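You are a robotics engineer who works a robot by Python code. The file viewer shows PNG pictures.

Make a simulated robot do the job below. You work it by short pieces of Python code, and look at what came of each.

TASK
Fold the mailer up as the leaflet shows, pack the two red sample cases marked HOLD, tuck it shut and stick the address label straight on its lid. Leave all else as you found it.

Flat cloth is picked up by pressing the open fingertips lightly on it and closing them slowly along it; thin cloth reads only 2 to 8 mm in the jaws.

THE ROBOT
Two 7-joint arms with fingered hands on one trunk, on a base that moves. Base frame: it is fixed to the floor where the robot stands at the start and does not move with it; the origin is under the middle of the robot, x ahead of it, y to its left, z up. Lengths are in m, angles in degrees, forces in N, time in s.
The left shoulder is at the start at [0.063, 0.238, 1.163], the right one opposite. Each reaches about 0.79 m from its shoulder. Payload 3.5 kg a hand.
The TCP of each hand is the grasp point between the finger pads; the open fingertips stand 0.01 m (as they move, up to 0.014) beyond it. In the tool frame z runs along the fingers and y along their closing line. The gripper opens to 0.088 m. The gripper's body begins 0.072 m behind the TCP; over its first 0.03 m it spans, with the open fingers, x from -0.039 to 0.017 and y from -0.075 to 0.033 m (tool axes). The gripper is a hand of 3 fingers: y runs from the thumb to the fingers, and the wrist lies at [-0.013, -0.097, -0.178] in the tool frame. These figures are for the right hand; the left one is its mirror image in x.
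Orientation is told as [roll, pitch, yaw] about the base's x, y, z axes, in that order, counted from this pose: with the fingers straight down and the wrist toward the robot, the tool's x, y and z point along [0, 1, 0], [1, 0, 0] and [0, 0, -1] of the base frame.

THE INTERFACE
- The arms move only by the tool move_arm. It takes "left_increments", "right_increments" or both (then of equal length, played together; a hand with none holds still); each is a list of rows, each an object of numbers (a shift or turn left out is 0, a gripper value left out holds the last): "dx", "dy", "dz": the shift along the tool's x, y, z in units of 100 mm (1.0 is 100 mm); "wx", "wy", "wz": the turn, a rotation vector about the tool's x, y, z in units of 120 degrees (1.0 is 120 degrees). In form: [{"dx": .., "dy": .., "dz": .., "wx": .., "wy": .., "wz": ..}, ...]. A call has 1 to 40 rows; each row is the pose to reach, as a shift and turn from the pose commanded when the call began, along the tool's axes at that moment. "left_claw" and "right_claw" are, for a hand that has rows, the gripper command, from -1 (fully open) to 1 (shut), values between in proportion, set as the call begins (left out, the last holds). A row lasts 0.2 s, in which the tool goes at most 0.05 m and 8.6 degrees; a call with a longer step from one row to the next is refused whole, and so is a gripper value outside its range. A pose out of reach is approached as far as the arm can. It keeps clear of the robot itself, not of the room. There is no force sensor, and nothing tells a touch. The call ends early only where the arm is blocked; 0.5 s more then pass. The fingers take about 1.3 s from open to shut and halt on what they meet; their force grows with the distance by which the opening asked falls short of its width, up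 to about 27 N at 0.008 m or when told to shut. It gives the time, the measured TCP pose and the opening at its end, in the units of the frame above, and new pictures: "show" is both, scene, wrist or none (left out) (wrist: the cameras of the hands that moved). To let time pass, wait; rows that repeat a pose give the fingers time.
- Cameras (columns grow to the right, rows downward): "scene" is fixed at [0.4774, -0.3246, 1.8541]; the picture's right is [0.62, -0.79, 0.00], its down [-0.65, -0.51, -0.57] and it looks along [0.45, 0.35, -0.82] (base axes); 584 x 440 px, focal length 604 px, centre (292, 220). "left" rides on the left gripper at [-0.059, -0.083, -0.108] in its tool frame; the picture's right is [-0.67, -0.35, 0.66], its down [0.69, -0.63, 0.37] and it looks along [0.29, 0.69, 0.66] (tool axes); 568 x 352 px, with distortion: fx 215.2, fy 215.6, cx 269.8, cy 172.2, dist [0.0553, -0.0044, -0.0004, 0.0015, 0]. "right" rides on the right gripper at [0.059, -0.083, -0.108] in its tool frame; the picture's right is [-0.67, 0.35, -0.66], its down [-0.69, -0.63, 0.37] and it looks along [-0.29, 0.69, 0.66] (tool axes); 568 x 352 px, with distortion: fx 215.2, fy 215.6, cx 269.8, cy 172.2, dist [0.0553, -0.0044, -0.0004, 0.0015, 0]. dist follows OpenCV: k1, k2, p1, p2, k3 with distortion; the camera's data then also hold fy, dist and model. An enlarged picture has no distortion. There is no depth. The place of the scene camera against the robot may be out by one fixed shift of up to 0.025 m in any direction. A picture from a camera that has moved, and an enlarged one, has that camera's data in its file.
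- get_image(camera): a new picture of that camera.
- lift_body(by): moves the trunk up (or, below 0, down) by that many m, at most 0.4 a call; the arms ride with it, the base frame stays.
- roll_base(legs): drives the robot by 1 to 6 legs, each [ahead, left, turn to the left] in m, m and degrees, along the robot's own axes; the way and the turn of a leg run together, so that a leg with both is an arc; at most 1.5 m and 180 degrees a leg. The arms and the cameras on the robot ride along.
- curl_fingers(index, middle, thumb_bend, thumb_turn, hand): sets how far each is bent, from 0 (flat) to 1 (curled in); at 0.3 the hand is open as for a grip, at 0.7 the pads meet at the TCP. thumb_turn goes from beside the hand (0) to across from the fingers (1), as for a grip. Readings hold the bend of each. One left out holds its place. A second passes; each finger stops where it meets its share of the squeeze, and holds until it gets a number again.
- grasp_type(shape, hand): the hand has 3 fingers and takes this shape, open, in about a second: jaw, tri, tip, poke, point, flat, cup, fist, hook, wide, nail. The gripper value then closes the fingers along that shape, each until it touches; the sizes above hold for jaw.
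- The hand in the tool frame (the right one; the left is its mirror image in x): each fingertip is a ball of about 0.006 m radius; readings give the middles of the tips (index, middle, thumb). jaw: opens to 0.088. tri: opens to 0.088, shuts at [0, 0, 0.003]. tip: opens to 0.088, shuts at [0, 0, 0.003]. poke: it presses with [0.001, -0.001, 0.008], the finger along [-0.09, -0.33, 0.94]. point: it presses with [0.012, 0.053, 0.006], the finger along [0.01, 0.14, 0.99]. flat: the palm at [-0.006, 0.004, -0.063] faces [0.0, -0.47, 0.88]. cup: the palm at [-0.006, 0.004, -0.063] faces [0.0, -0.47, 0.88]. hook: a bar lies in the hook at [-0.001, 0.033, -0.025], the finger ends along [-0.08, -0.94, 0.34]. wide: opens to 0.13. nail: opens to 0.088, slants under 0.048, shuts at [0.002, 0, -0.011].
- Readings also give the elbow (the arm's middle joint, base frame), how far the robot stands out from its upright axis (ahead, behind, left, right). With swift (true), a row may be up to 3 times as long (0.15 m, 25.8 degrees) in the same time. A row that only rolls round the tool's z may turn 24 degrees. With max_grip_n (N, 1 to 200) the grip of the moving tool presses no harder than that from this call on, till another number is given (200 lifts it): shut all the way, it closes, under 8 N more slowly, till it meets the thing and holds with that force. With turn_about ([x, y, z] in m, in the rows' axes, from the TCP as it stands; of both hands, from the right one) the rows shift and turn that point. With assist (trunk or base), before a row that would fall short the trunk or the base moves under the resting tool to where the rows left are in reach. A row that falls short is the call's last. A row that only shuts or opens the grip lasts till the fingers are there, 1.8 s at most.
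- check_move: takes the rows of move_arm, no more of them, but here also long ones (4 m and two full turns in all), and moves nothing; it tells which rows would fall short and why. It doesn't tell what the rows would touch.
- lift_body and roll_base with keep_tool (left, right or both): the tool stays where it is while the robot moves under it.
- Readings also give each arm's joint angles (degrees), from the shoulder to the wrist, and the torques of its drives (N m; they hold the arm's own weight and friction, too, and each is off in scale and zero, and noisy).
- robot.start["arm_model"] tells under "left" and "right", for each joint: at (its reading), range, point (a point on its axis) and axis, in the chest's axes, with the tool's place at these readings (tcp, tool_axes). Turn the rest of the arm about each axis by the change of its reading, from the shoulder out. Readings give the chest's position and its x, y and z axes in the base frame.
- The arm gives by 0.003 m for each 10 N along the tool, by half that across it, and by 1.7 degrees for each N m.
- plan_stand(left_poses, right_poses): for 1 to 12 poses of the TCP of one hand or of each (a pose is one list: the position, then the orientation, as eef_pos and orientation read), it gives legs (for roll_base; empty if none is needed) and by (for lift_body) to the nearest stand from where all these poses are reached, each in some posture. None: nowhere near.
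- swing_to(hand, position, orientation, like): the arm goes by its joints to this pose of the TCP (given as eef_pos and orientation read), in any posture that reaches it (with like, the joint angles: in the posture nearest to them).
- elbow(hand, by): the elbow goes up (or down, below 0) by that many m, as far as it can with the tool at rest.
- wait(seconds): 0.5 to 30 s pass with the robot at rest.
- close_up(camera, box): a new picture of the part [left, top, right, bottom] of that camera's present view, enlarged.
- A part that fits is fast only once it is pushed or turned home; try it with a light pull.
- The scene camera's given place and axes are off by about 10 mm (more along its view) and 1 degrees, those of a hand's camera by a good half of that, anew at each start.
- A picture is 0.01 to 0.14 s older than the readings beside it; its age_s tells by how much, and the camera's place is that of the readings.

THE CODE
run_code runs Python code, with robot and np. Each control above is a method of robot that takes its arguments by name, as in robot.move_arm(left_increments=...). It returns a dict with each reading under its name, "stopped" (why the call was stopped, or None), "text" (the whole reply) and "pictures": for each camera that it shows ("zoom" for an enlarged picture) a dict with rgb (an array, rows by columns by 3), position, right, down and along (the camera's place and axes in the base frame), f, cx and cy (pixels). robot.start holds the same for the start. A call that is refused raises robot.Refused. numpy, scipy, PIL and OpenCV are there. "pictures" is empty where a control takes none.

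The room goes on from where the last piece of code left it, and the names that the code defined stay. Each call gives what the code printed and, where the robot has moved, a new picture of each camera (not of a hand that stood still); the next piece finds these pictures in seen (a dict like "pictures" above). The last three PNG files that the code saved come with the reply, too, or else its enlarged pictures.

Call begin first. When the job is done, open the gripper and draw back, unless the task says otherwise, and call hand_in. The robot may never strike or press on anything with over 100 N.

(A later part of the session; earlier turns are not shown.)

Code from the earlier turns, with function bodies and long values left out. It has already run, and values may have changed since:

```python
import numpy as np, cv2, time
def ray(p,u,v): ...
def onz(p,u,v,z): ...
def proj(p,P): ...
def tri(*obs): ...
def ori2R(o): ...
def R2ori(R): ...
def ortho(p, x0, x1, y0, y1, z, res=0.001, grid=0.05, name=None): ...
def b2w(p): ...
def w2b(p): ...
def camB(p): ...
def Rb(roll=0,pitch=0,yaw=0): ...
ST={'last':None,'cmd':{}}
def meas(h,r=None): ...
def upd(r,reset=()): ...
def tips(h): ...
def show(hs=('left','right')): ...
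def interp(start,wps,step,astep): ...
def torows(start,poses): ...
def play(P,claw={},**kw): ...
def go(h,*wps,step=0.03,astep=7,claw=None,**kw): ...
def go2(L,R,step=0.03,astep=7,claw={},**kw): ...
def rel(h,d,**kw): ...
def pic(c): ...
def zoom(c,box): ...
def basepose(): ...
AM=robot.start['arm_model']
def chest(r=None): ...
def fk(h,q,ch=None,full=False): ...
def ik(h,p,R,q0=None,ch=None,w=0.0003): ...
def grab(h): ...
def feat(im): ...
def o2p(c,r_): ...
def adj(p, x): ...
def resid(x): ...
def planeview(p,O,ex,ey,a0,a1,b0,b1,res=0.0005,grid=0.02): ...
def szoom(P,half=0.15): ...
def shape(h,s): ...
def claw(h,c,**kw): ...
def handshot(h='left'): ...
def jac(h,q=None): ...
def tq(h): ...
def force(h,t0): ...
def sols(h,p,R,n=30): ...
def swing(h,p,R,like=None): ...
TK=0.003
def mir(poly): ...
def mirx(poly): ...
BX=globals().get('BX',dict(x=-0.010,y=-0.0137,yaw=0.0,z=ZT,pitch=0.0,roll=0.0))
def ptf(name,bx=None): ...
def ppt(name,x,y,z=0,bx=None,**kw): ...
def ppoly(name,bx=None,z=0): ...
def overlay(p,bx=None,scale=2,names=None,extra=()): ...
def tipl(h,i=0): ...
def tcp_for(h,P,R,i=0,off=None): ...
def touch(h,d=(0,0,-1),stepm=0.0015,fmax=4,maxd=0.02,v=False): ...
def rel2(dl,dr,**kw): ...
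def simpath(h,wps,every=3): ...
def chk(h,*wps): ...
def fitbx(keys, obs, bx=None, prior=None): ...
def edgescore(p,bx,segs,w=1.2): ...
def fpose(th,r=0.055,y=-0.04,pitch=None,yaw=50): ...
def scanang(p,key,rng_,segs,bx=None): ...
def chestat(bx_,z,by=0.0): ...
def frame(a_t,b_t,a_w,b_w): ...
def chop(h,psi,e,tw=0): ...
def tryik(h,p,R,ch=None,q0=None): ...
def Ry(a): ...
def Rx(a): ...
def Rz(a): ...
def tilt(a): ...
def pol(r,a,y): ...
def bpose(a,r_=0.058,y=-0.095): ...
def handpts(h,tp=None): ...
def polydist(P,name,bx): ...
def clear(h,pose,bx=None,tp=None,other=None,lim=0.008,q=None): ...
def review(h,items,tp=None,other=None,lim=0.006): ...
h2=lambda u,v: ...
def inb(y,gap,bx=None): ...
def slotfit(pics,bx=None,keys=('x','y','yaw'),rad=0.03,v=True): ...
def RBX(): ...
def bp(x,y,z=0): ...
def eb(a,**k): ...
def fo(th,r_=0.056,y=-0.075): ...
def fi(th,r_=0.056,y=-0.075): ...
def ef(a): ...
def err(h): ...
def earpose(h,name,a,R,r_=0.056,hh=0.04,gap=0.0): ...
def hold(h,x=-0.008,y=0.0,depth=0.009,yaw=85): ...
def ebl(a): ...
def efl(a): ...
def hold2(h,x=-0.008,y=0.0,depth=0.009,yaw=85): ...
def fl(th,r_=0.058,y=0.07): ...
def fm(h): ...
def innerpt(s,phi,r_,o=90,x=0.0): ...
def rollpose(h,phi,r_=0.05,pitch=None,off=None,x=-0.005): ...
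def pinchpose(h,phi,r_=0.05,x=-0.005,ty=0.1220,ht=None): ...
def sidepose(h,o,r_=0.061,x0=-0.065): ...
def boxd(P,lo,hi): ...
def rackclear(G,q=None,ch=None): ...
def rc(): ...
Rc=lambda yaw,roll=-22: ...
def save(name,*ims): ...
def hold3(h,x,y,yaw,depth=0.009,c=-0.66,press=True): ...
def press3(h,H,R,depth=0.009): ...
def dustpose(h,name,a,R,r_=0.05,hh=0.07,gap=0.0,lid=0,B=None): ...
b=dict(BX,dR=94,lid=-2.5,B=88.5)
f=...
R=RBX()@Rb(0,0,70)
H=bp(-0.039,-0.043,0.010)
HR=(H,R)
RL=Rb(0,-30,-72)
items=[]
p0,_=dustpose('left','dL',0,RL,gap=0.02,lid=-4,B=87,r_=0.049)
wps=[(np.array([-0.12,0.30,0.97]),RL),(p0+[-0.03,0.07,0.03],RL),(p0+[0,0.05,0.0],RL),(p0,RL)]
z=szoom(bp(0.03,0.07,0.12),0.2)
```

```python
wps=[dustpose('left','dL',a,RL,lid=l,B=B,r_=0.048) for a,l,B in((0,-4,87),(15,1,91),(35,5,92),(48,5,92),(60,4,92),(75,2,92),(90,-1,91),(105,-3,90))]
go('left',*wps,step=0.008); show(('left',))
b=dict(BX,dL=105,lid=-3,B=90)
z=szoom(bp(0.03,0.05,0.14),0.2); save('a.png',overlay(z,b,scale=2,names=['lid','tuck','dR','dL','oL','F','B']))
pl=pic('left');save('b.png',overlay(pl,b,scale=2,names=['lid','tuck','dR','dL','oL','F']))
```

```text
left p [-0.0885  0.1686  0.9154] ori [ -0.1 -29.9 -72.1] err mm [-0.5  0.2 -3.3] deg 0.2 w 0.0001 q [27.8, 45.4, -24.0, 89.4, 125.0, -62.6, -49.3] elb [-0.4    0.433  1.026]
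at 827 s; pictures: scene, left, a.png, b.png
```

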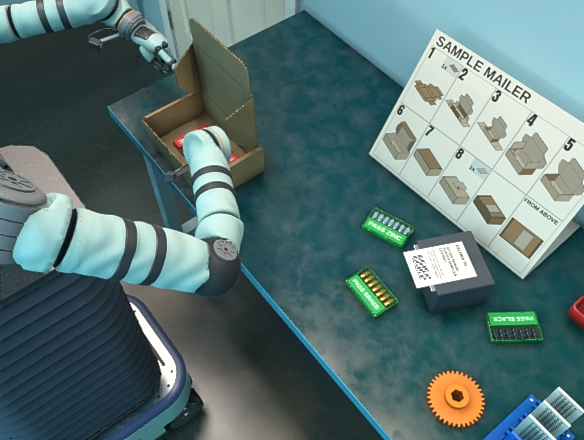

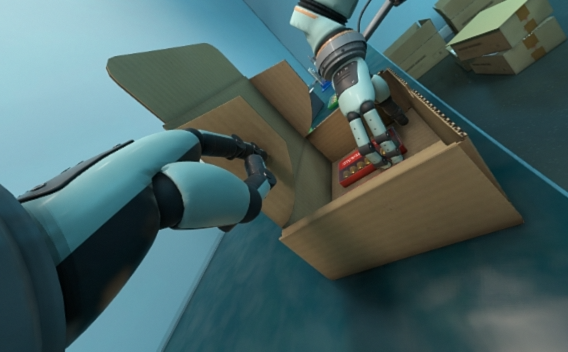

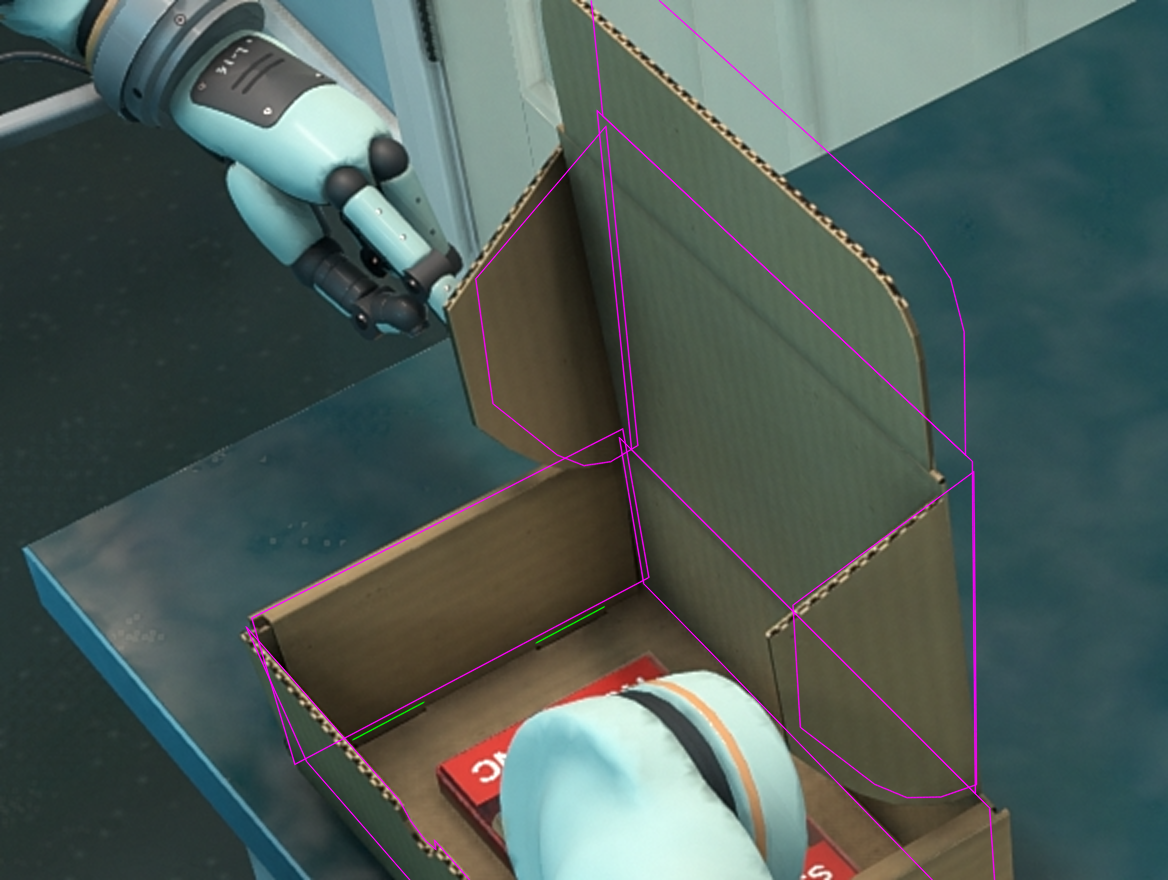

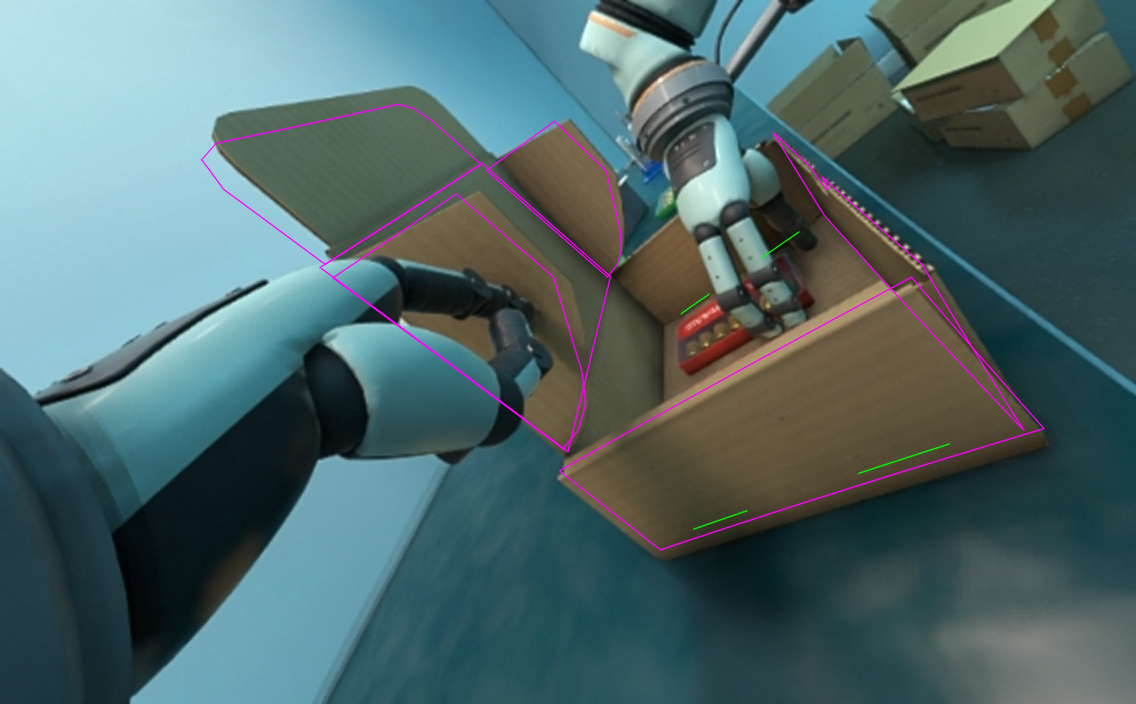

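```python
f=fitbx(['B','lid','dL'],[(z,'dL',(0.263,0.169,-0.0015),h2(448,308)),(z,'lid',(0.291,-0.104,-0.0015),h2(941,481)),(z,'dL',(0.211,0.169,-0.0015),h2(474,424)),(pl,'dL',(0.263,0.169,-0.0015),h2(480,191))],bx=b)
wps=[dustpose('left','dL',a,RL,lid=l,B=B,r_=0.047) for a,l,B in((118,-2,90),(130,-4,89),(138,-6,88.5))]
go('left',*wps,step=0.006); show(('left',))
b=dict(BX,dL=138,lid=-6,B=88.5)
z=szoom(bp(0.03,0.05,0.14),0.2); save('a.png',overlay(z,b,scale=2,names=['lid','tuck','dR','dL','oL','F','B']))
pl=pic('left');save('b.png',overlay(pl,b,scale=2,names=['lid','tuck','dR','dL','oL','F']))
```

```text
{'B': 87.6774, 'lid': 5.8966, 'dL': 103.8299} res [-1.4 -1.1 -0.8 -1.1  2.3 -1.1  1.3 -1.3]
left p [-0.073   0.1437  0.9203] ori [ -0.1 -30.1 -72.1] err mm [-2.4 -0.3 -0.4] deg 0.2 w 0.0809 q [31.8, 42.2, -26.2, 86.4, 122.5, -61.6, -48.0] elb [-0.379  0.42   1.024]
at 829 s; pictures: scene, right, left, a.png, b.png
```

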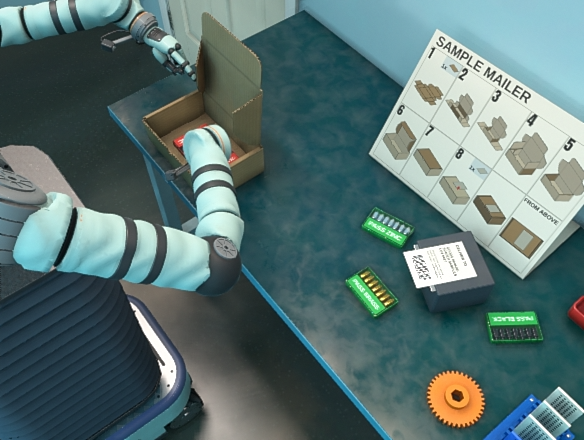

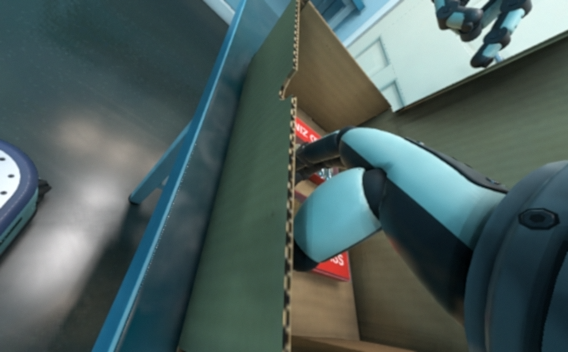

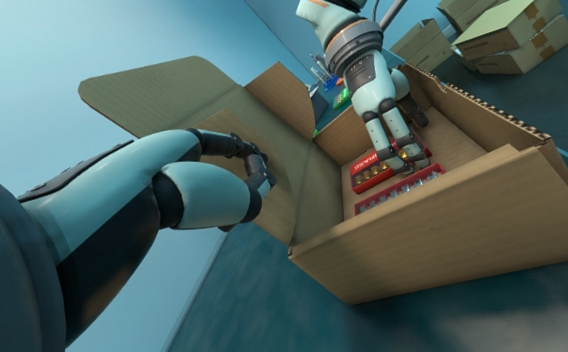

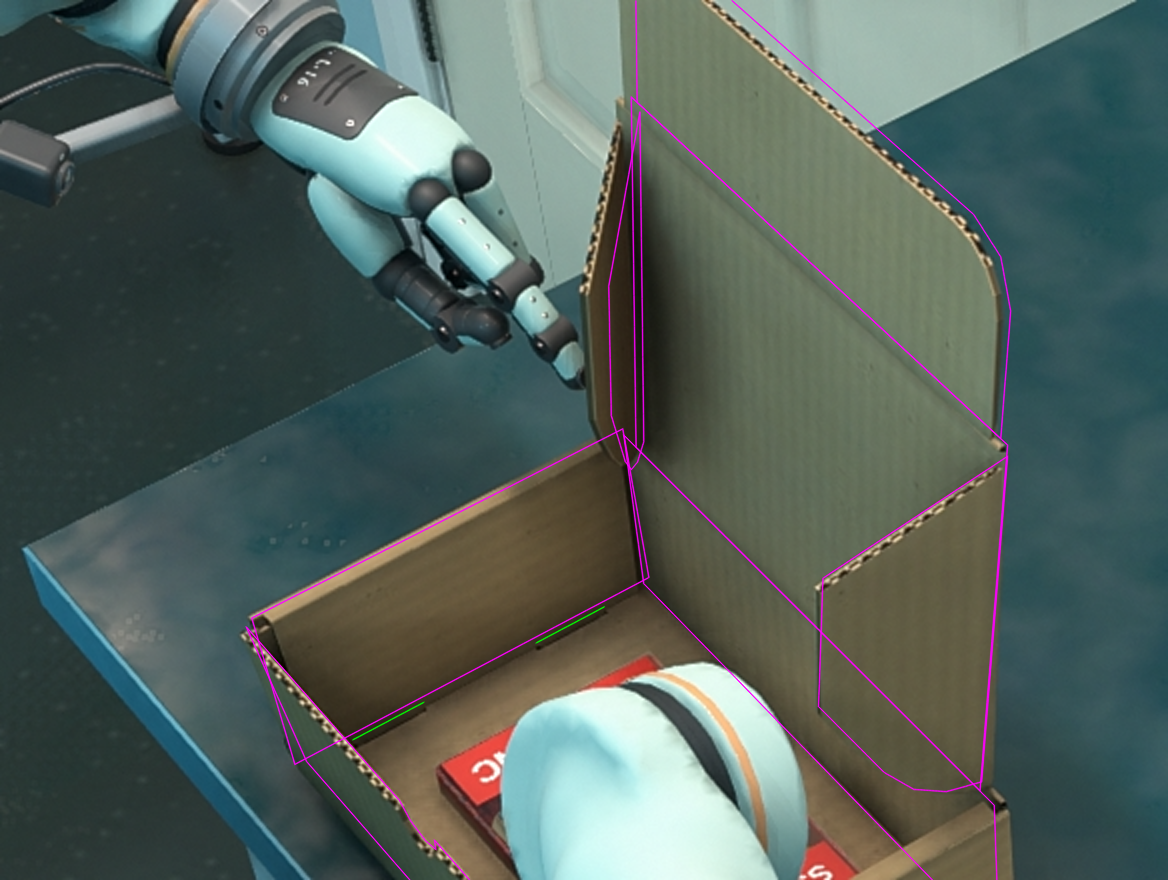

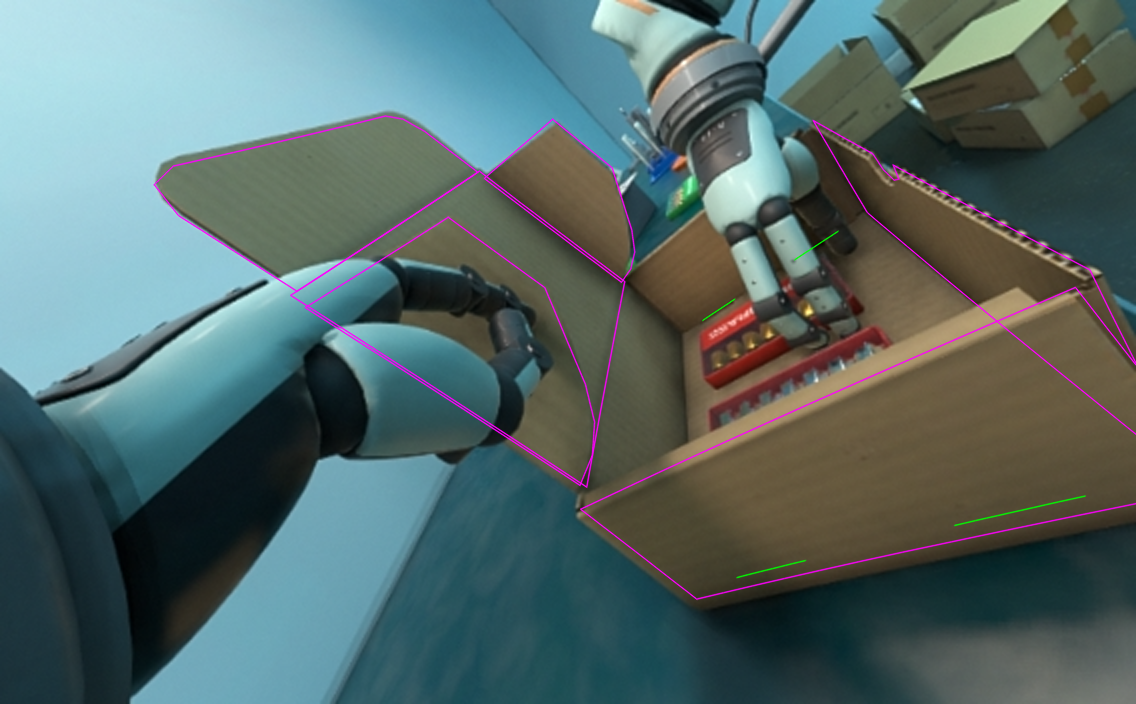

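```python
f=fitbx(['B','lid','dL'],[(z,'dL',(0.263,0.169,-0.0015),h2(584,293)),(z,'lid',(0.291,-0.104,-0.0015),h2(1002,447)),(z,'dL',(0.211,0.169,-0.0015),h2(590,420)),(z,'lid',(0.291,0.104,-0.0015),h2(620,101))],bx=b)
wps=[dustpose('left','dL',a,RL,lid=l,B=B,r_=0.047) for a,l,B in((128,-4,89),(115,-3,89),(100,-2,89),(85,-2,89),(70,0,89))]
go('left',*wps,step=0.01)
b=dict(BX,dL=90,lid=-3,B=88)
z=szoom(bp(0.03,0.05,0.14),0.2); save('a.png',overlay(z,b,scale=2,names=['lid','tuck','dR','dL','oL','F','B']))
pr=pic('right');save('b.png',overlay(pr,b,scale=2,names=['lid','tuck','dR','dL','oL','F']))
```

```text
{'B': 89.2839, 'lid': -5.2716, 'dL': 135.3551} res [-0.1 -0.9 -1.8  0.7  0.3 -0.5  1.1 -0.6]
at 832 s; pictures: scene, left, a.png, b.png
```

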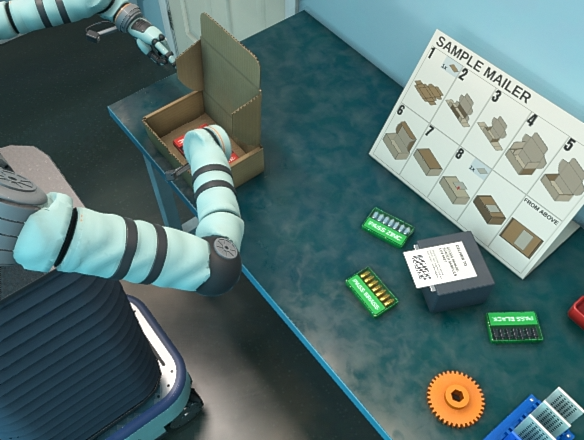

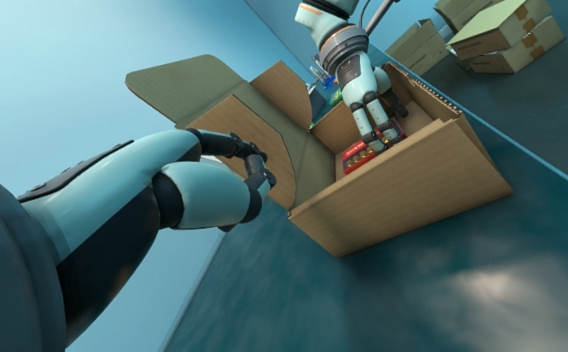

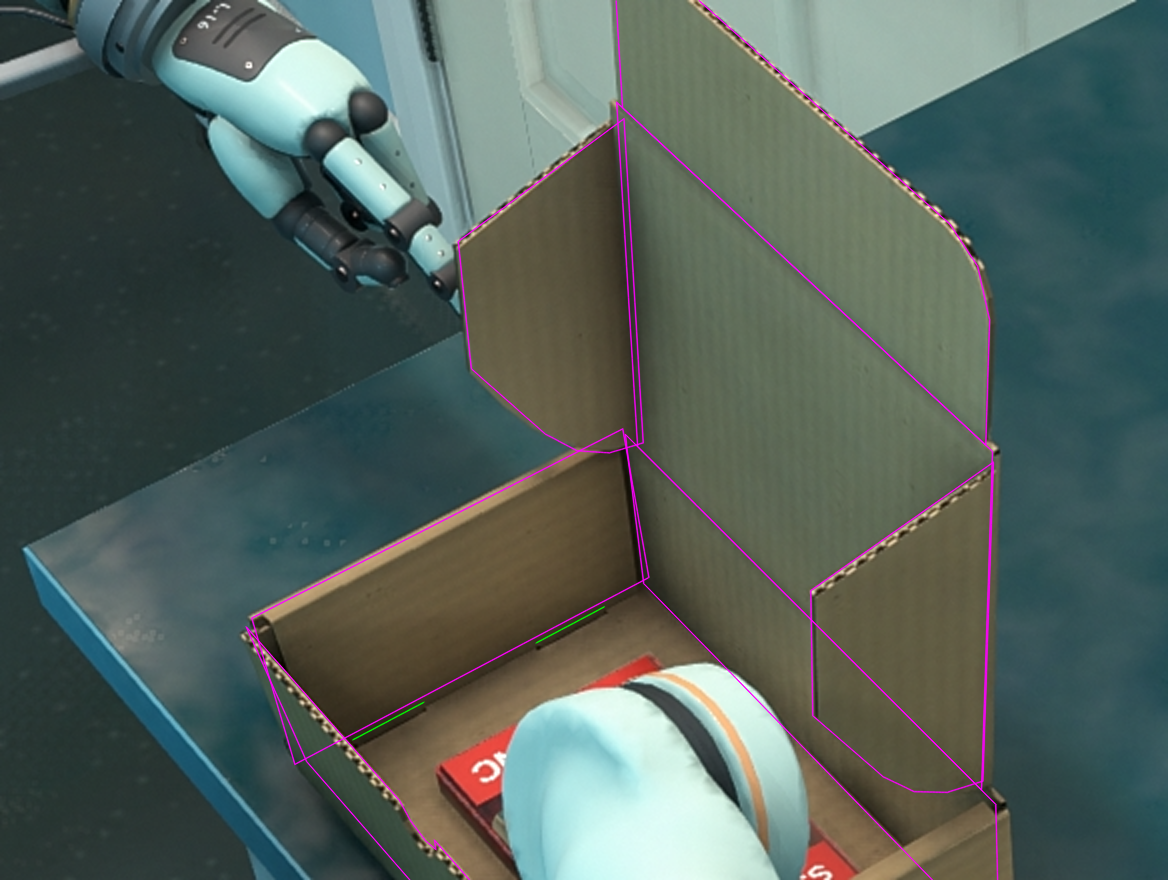

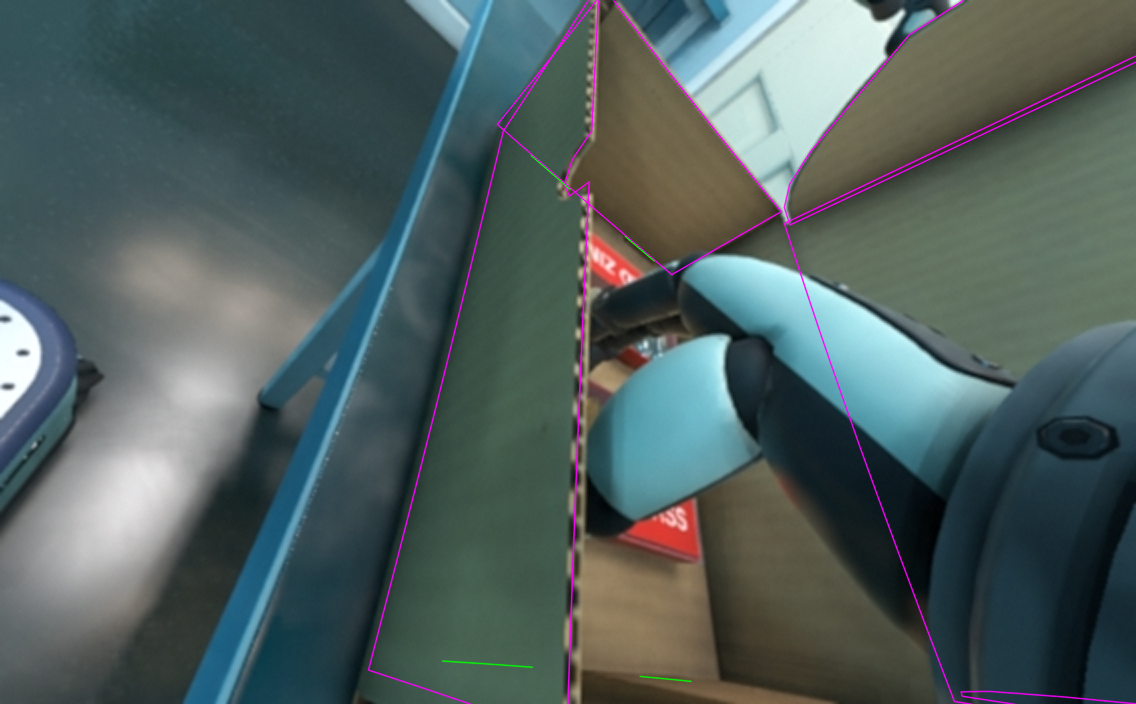

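```python
wps=[dustpose('left','dL',a,RL,lid=l,B=B,r_=0.047) for a,l,B in((85,-2,89),(100,-2,89),(118,-3,89),(132,-5,89),(143,-7.5,88.5))]
go('left',*wps,step=0.008); show(('left',))
b=dict(BX,dL=140,lid=-8,B=88.5)
z=szoom(bp(0.03,0.05,0.14),0.2); save('a.png',overlay(z,b,scale=2,names=['lid','tuck','dR','dL','oL','F','B']))
wps=[dustpose('left','dL',a,RL,lid=l,B=B,r_=0.047) for a,l,B in((130,-5,89),(115,-3,89),(100,-2,89),(85,-2,89),(70,0,89))]
go('left',*wps,step=0.01)
b=dict(BX,dL=94,lid=-5,B=87.5)
z=szoom(bp(0.03,0.05,0.14),0.2); save('b.png',overlay(z,b,scale=2,names=['lid','tuck','dR','dL','oL','F','B']))
```

```text
left p [-0.0677  0.139   0.9213] ori [ -0.2 -30.1 -72.1] err mm [-1.3 -0.8 -1.1] deg 0.3 w 0.0002 q [32.9, 42.2, -27.2, 85.9, 122.4, -60.8, -47.9] elb [-0.375  0.416  1.021]
at 837 s; pictures: scene, a.png, b.png
```

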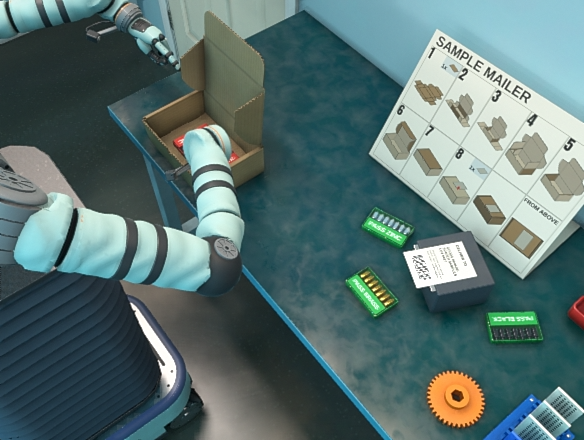

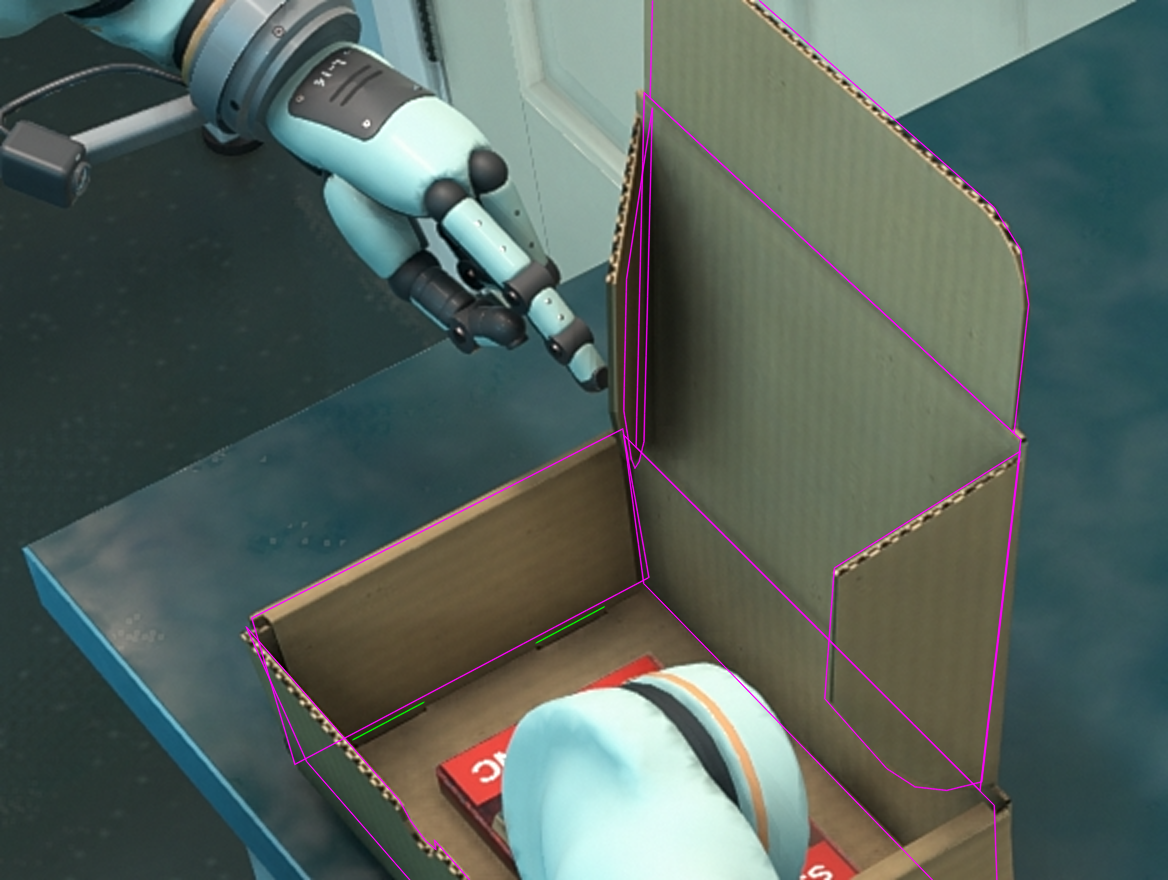

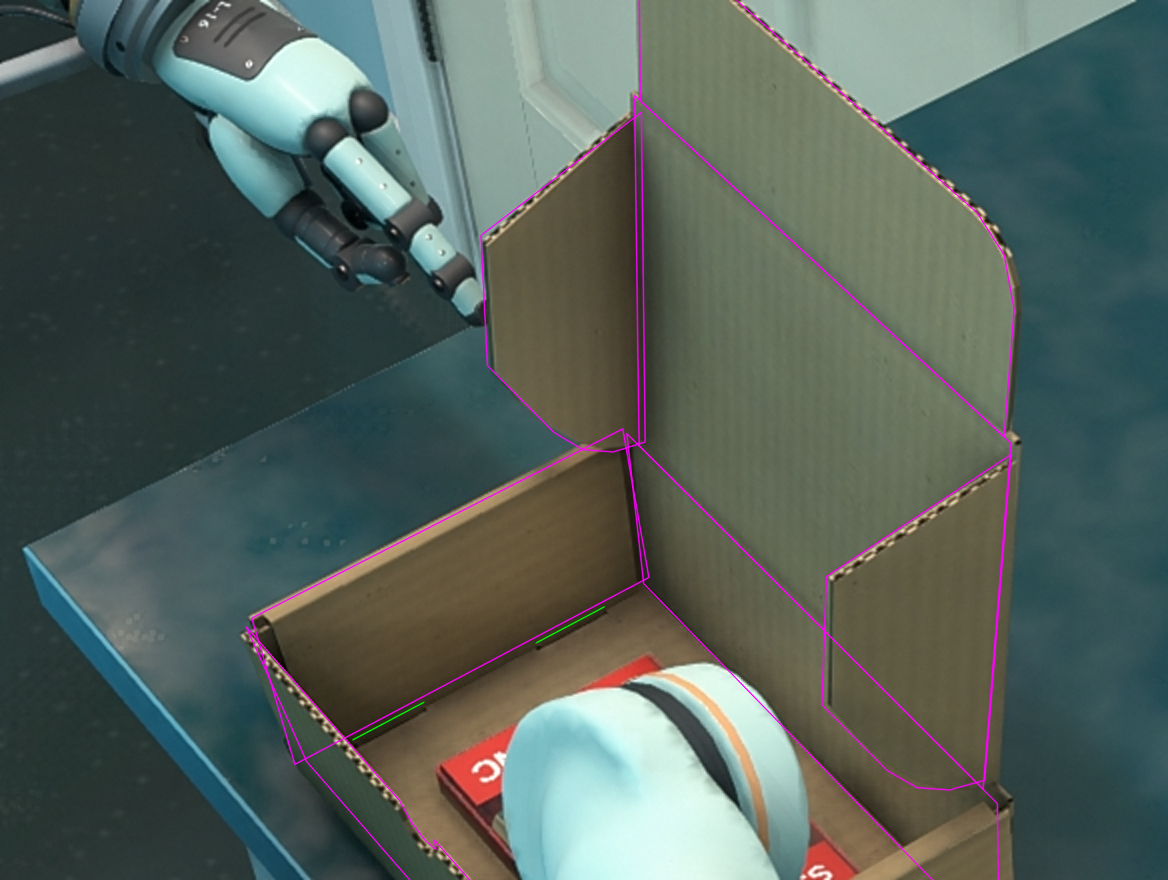

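```python
BX.update(dL=95,lid=-5.3,B=87.5,tuck=0)
rel('left',[-0.03,0.07,0.04])
go('left',(np.array([-0.14,0.24,1.06]),Rb(0,-10,-40)))
shape('left','jaw'); claw('left',0.1)
def tuckpose(t,phi,pitch,r=0.054,y=0.04,tilt=0,B=None):
    B=B or BX['B']; lid=phi+90-B
    P=ppt('tuck',0.291+r,y,-TK/2,B=B,lid=lid,tuck=t)
    R=RBX()@Ry(pitch)@Rx(tilt)@Rb()
    return (P-R@np.array([0,0,0.003]),R),{'tuck':t,'lid':round(lid,1),'B':B}
shut=[[-0.005,0.0075,0.003],[0.009,0.0075,0.003],[0,-0.0075,0.003]]
for tilt in(0,-20,-35):
    print('tilt',tilt)
    items=[tuckpose(t,ph,pt,tilt=tilt) for t,ph,pt in((0,-7.8,0),(8,5,-22),(30,3,-35),(55,0,-50),(80,-4,-62),(100,-6,-70))]
    review('left',items,tp=shut,lim=0.004)
print(AM['left']['range'])
```

```text
tilt 0
{'tuck': 0, 'lid': -5.3, 'B': 87.5} [80, 36, -57, 91, 82, -106, 98]  {'indextip>tuck': 0, 'middletip>tuck': 0, 'thumbtip>tuck': 0}
{'tuck': 8, 'lid': 7.5, 'B': 87.5} [71, 40, -60, 118, 59, -115, 118]  {'indextip>tuck': 0, 'middletip>tuck': 0, 'thumbtip>tuck': 0}
{'tuck': 30, 'lid': 5.5, 'B': 87.5} [67, 40, -66, 124, 41, -118, 125]  {'indextip>tuck': 0, 'middletip>tuck': 0, 'thumbtip>tuck': 0}
{'tuck': 55, 'lid': 2.5, 'B': 87.5} [64, 39, -78, 124, 19, -120, 133]  {'indextip>tuck': 0, 'middletip>tuck': 0, 'thumbtip>tuck': 0}
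{'tuck': 80, 'lid': -1.5, 'B': 87.5} [62, 37, -87, 118, 2, -121, 141]  {'indextip>tuck': 0, 'middletip>tuck': 0, 'thumbtip>tuck': 0}
{'tuck': 100, 'lid': -3.5, 'B': 87.5} [61, 35, -91, 110, -8, -123, 147]  {'indextip>tuck': -1, 'middletip>tuck': -1, 'thumbtip>tuck': -1}
tilt -20
{'tuck': 0, 'lid': -5.3, 'B': 87.5} [71, 43, -49, 96, 78, -87, 95]  {'indextip>tuck': 0, 'middletip>tuck': 0, 'thumbtip>tuck': 0}
{'tuck': 8, 'lid': 7.5, 'B': 87.5} [57, 46, -48, 122, 47, -88, 107]  {'indextip>tuck': 0, 'middletip>tuck': 0, 'thumbtip>tuck': 0}
{'tuck': 30, 'lid': 5.5, 'B': 87.5} [50, 45, -52, 127, 25, -84, 109]  {'indextip>tuck': 0, 'middletip>tuck': 0, 'thumbtip>tuck': 0}
{'tuck': 55, 'lid': 2.5, 'B': 87.5} [45, 45, -59, 127, -5, -77, 115]  {'indextip>tuck': 0, 'middletip>tuck': 0, 'thumbtip>tuck': 0}
{'tuck': 80, 'lid': -1.5, 'B': 87.5} [42, 44, -66, 120, -30, -74, 126]  {'indextip>tuck': 0, 'middletip>tuck': -1, 'thumbtip>tuck': 0}
{'tuck': 100, 'lid': -3.5, 'B': 87.5} [41, 42, -70, 112, -45, -75, 136]  {'indextip>tuck': 0, 'middletip>tuck': -2, 'thumbtip>tuck': -1}
tilt -35
{'tuck': 0, 'lid': -5.3, 'B': 87.5} [63, 45, -43, 98, 77, -71, 91]  {'indextip>tuck': 0, 'middletip>tuck': 1, 'thumbtip>tuck': 0}
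{'tuck': 8, 'lid': 7.5, 'B': 87.5} [45, 45, -38, 121, 43, -67, 96]  {'indextip>tuck': -1, 'middletip>tuck': 1, 'thumbtip>tuck': 0}
{'tuck': 30, 'lid': 5.5, 'B': 87.5} [36, 43, -38, 125, 21, -58, 94]  {'indextip>tuck': 0, 'middletip>tuck': 0, 'thumbtip>tuck': 0}
{'tuck': 55, 'lid': 2.5, 'B': 87.5} [25, 38, -37, 123, -9, -41, 91]  {'indextip>tuck': 0, 'middletip>tuck': 0, 'thumbtip>tuck': 0}
{'tuck': 80, 'lid': -1.5, 'B': 87.5} [15, 26, -30, 115, -37, -18, 86]  {'indextip>tuck': 0, 'middletip>tuck': -1, 'thumbtip>tuck': 0}
{'tuck': 100, 'lid': -3.5, 'B': 87.5} [8, 10, -19, 107, -47, 7, 68]  {'indextip>tuck': 1, 'middletip>tuck': -3, 'thumbtip>tuck': -1}
[[-66.0, 170.0], [-23.0, 147.0], [-147.0, 147.0], [2.0, 144.0], [-164.0, 164.0], [-164.0, 164.0], [-172.0, 172.0]]
at 842 s; pictures: scene, left
```

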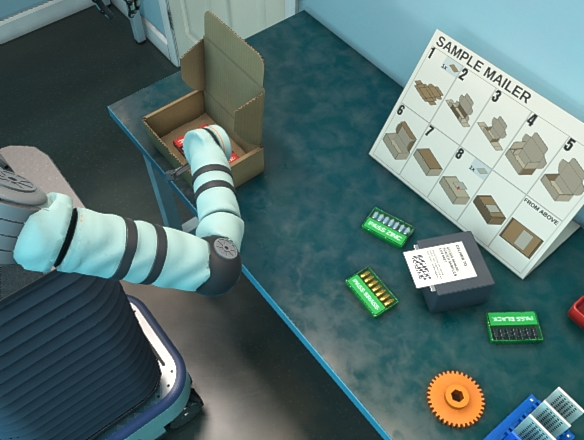

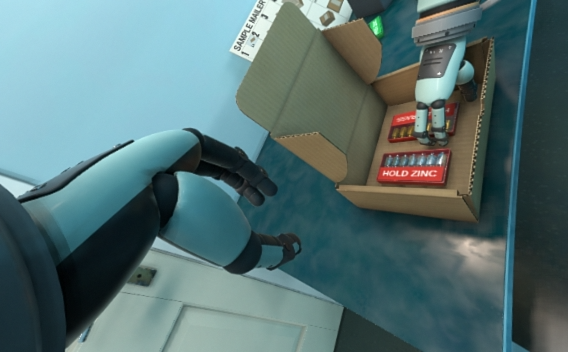

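```python
TL=-15
(p0,R0_),_=tuckpose(0,-7.8,0,tilt=TL,r=0.053)
wps=[(np.array([-0.12,0.20,1.13]),Rb(0,0,-25)),(p0+[-0.02,0.02,0.06],R0_),(p0+[0,0.005,0.035],R0_)]
path=[tuckpose(t,ph,pt,tilt=TL,r=0.053)[0] for t,ph,pt in((0,-7.8,0),(8,5,-22),(30,3,-35),(55,0,-50),(80,-4,-62),(100,-6,-70))]
print(chk('left',*wps,*path)[:500])
review('left',[(w,) for w in wps],lim=0.015)
go('left',*wps)
go('left',(p0,R0_),step=0.012); show(('left',))
z=szoom(ppt('tuck',0.30,0.02),0.16); save('a.png',overlay(z,scale=2,names=['lid','tuck','dR','dL']))
pl=pic('left');save('b.png',overlay(pl,scale=2,names=['lid','tuck','dR','dL','oL','F']))
```

```text
every row is in reach
left fingertips at the last pose, as now bent (base frame): [[1.117, 0.408, 1.034], [1.124, 0.421, 1.034], [1.103, 0.417, 0.99]]
 [69, 75, -43, 121, 103, -88, 64]  {}
 [81, 50, -53, 101, 90, -93, 99]  {}
 [80, 45, -55, 95, 85, -90, 96]  {}
left p [-0.0118  0.0603  1.0705] ori [-14.9   0.2  -0.1] err mm [-1.  -1.6 -0.8] deg 0.2 w 0.0383 q [76.6, 44.6, -56.7, 96.8, 80.6, -87.0, 97.4] elb [-0.252  0.363  1.192]
at 846 s; pictures: scene, left, a.png, b.png
```

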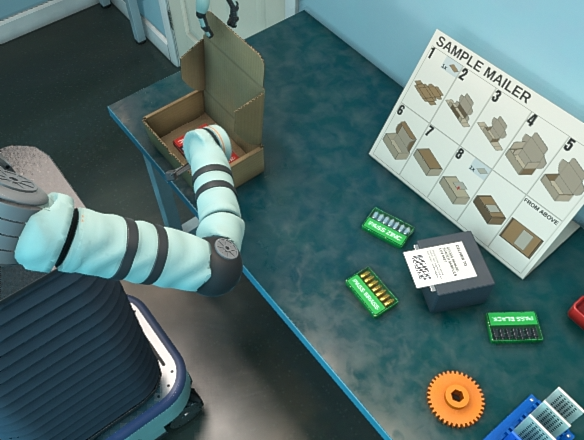

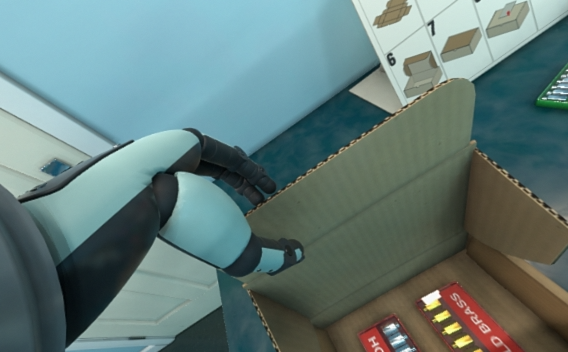

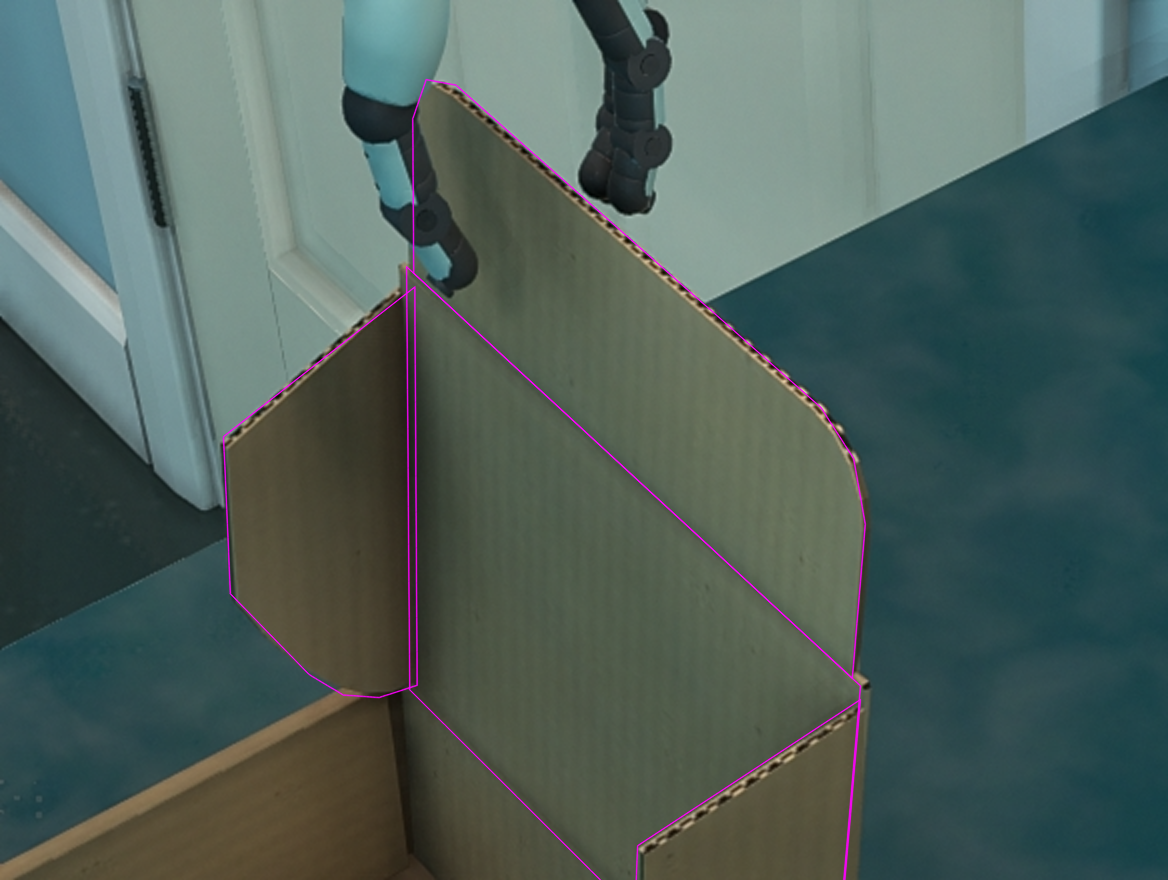

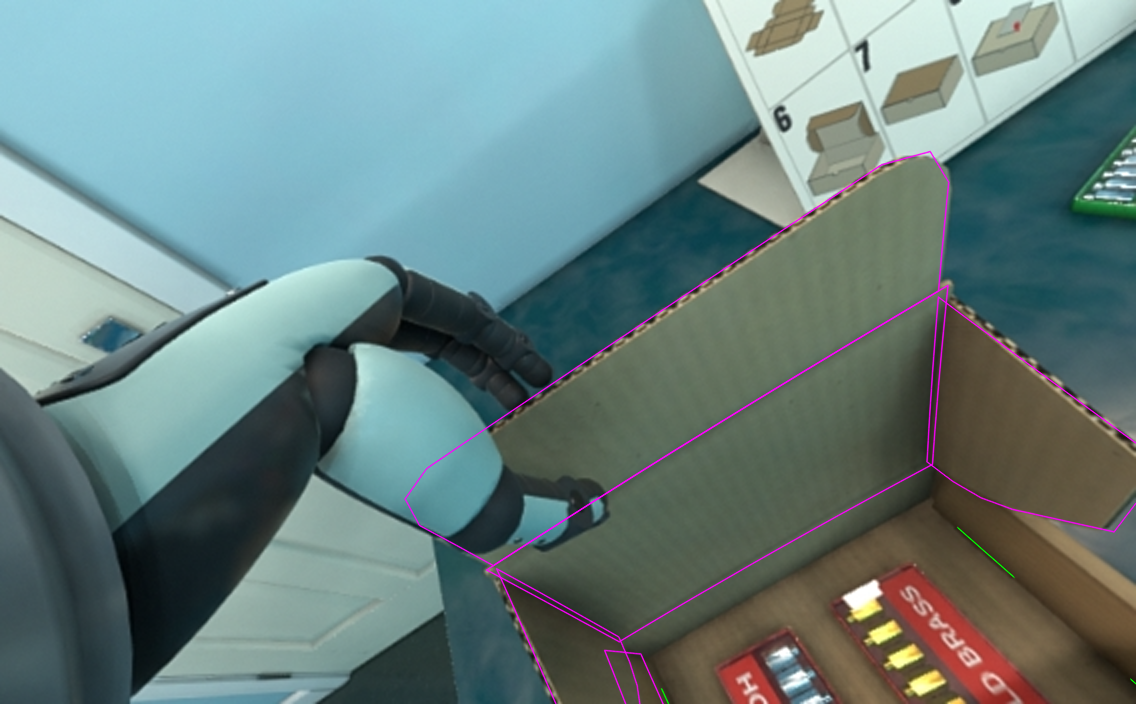

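```python
claw('left',1,max_grip_n=22); print(ST['last']['left_grip_width'],ST['last']['left_fingertips'])
path=[tuckpose(t,ph,pt,tilt=TL,r=0.053)[0] for t,ph,pt in((4,-2,-12),(10,3,-25),(20,3,-32),(30,2,-38))]
go('left',*path,step=0.005,astep=4); show(('left',)); print(ST['last']['left_fingertips'])
b=dict(BX,tuck=30,lid=4.5)
z=szoom(ppt('tuck',0.30,0.0,bx=b),0.18); save('a.png',overlay(z,b,scale=2,names=['lid','tuck','dR','dL']))
pl=pic('left');save('b.png',overlay(pl,b,scale=2,names=['lid','tuck','dR','dL','oL','F']))
```

```text
0.0 [[-0.005, 0.0055, 0.0032], [0.0087, 0.0047, 0.003], [0.0003, -0.0056, 0.0031]]
left p [-0.0739  0.0603  1.0645] ori [-15.1 -38.    0.1] err mm [-1.4 -1.6  0.1] deg 0.1 w 0.0 q [58.6, 47.6, -61.8, 127.9, 23.9, -92.2, 119.2] elb [-0.296  0.405  1.116]
[[-0.0036, 0.0056, 0.0042], [0.0092, 0.0055, 0.0026], [-0.0007, -0.0033, 0.0023]]
at 851 s; pictures: scene, left, a.png, b.png
```

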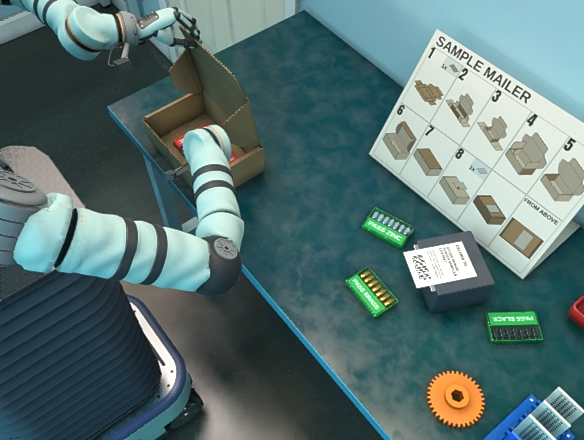

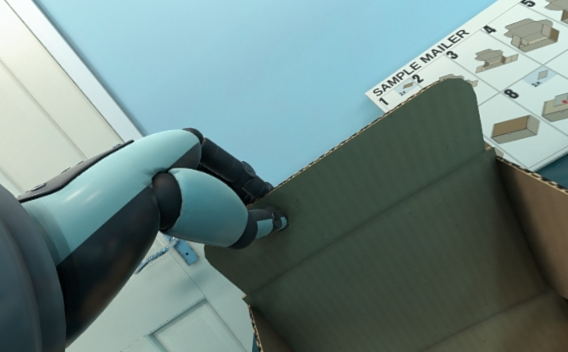

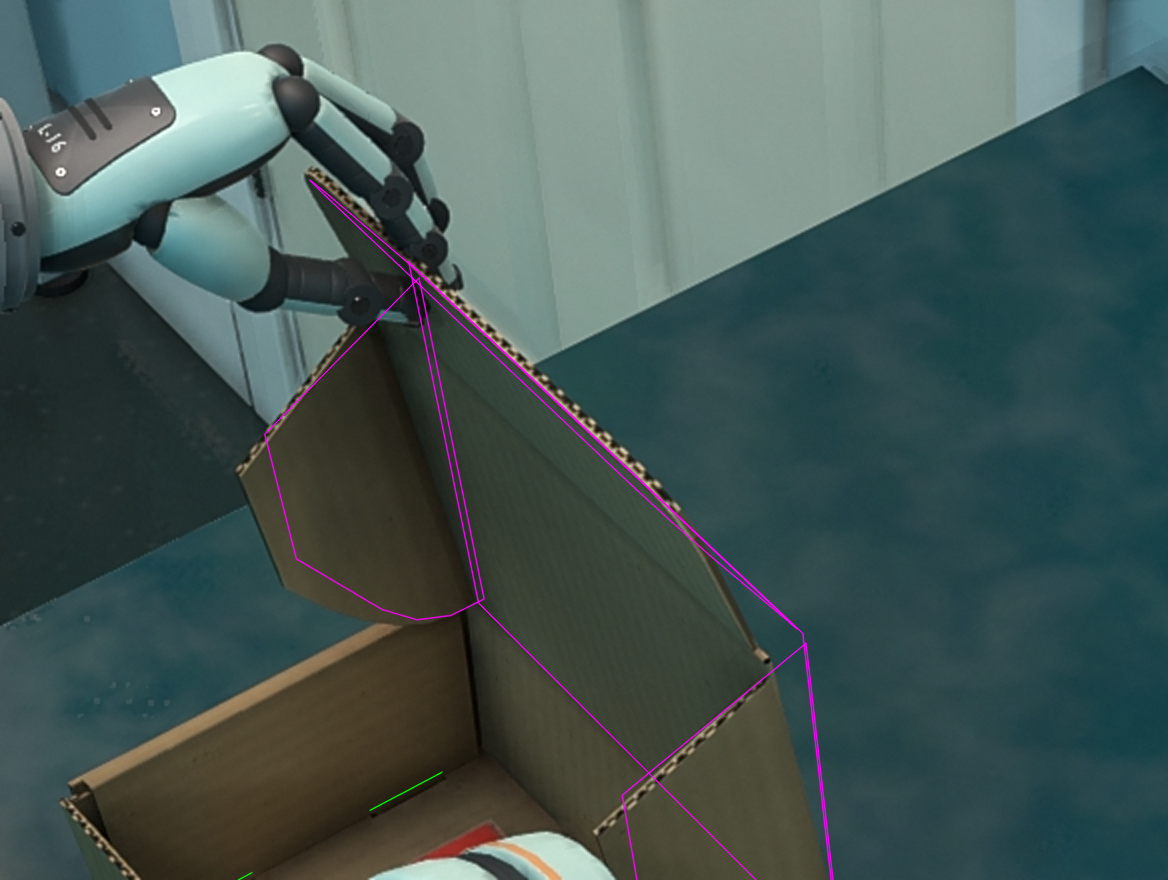

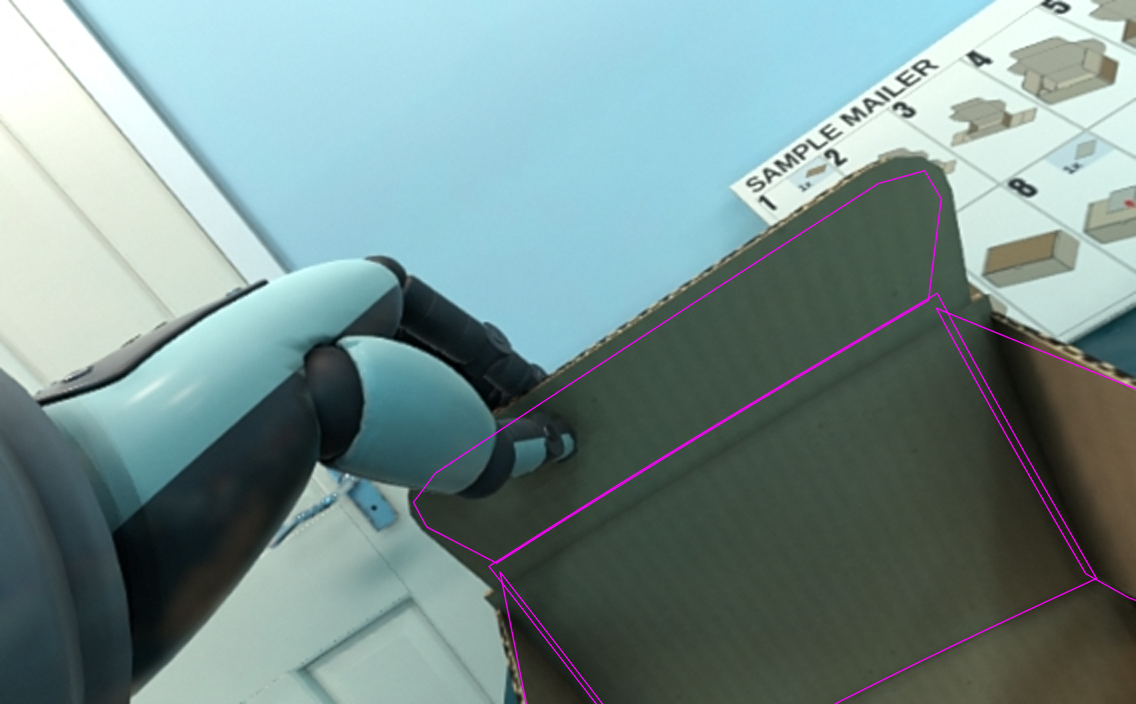

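```python
f=fitbx(['B','lid','tuck'],[(z,'lid',(0.291,-0.104,-0.0015),h2(764,658)),(z,'dL',(0.263,0.169,-0.0015),h2(240,471)),(z,'dR',(0.263,-0.169,-0.0015),h2(597,832)),(z,'tuck',(0.359,-0.08,-0.0015),h2(660,484)),(pl,'lid',(0.291,-0.104,0),h2(988,296)),(z,'B',(0.147,0.104,0),h2(470,614))],bx=b)
b.update(f)
save('a.png',overlay(z,b,scale=2,names=['lid','tuck','dR','dL']))
save('b.png',overlay(pl,b,scale=2,names=['lid','tuck','dR','dL']))
R_,t_=ptf('tuck',b); print((tips('left')-t_)@R_-[0.291,0,0])
```

```text
{'B': 88.1501, 'lid': 9.585, 'tuck': 8.2263} res [ -0.1  -0.6  -3.7  -2.5  -2.1   1.3  -9.1 -11.4  -4.    1.1   3.   -5.3]
[[ 0.0503  0.0347 -0.0058]
 [ 0.0486  0.0474 -0.0063]
 [ 0.048   0.0379  0.0029]]
at 851 s; pictures: a.png, b.png
```

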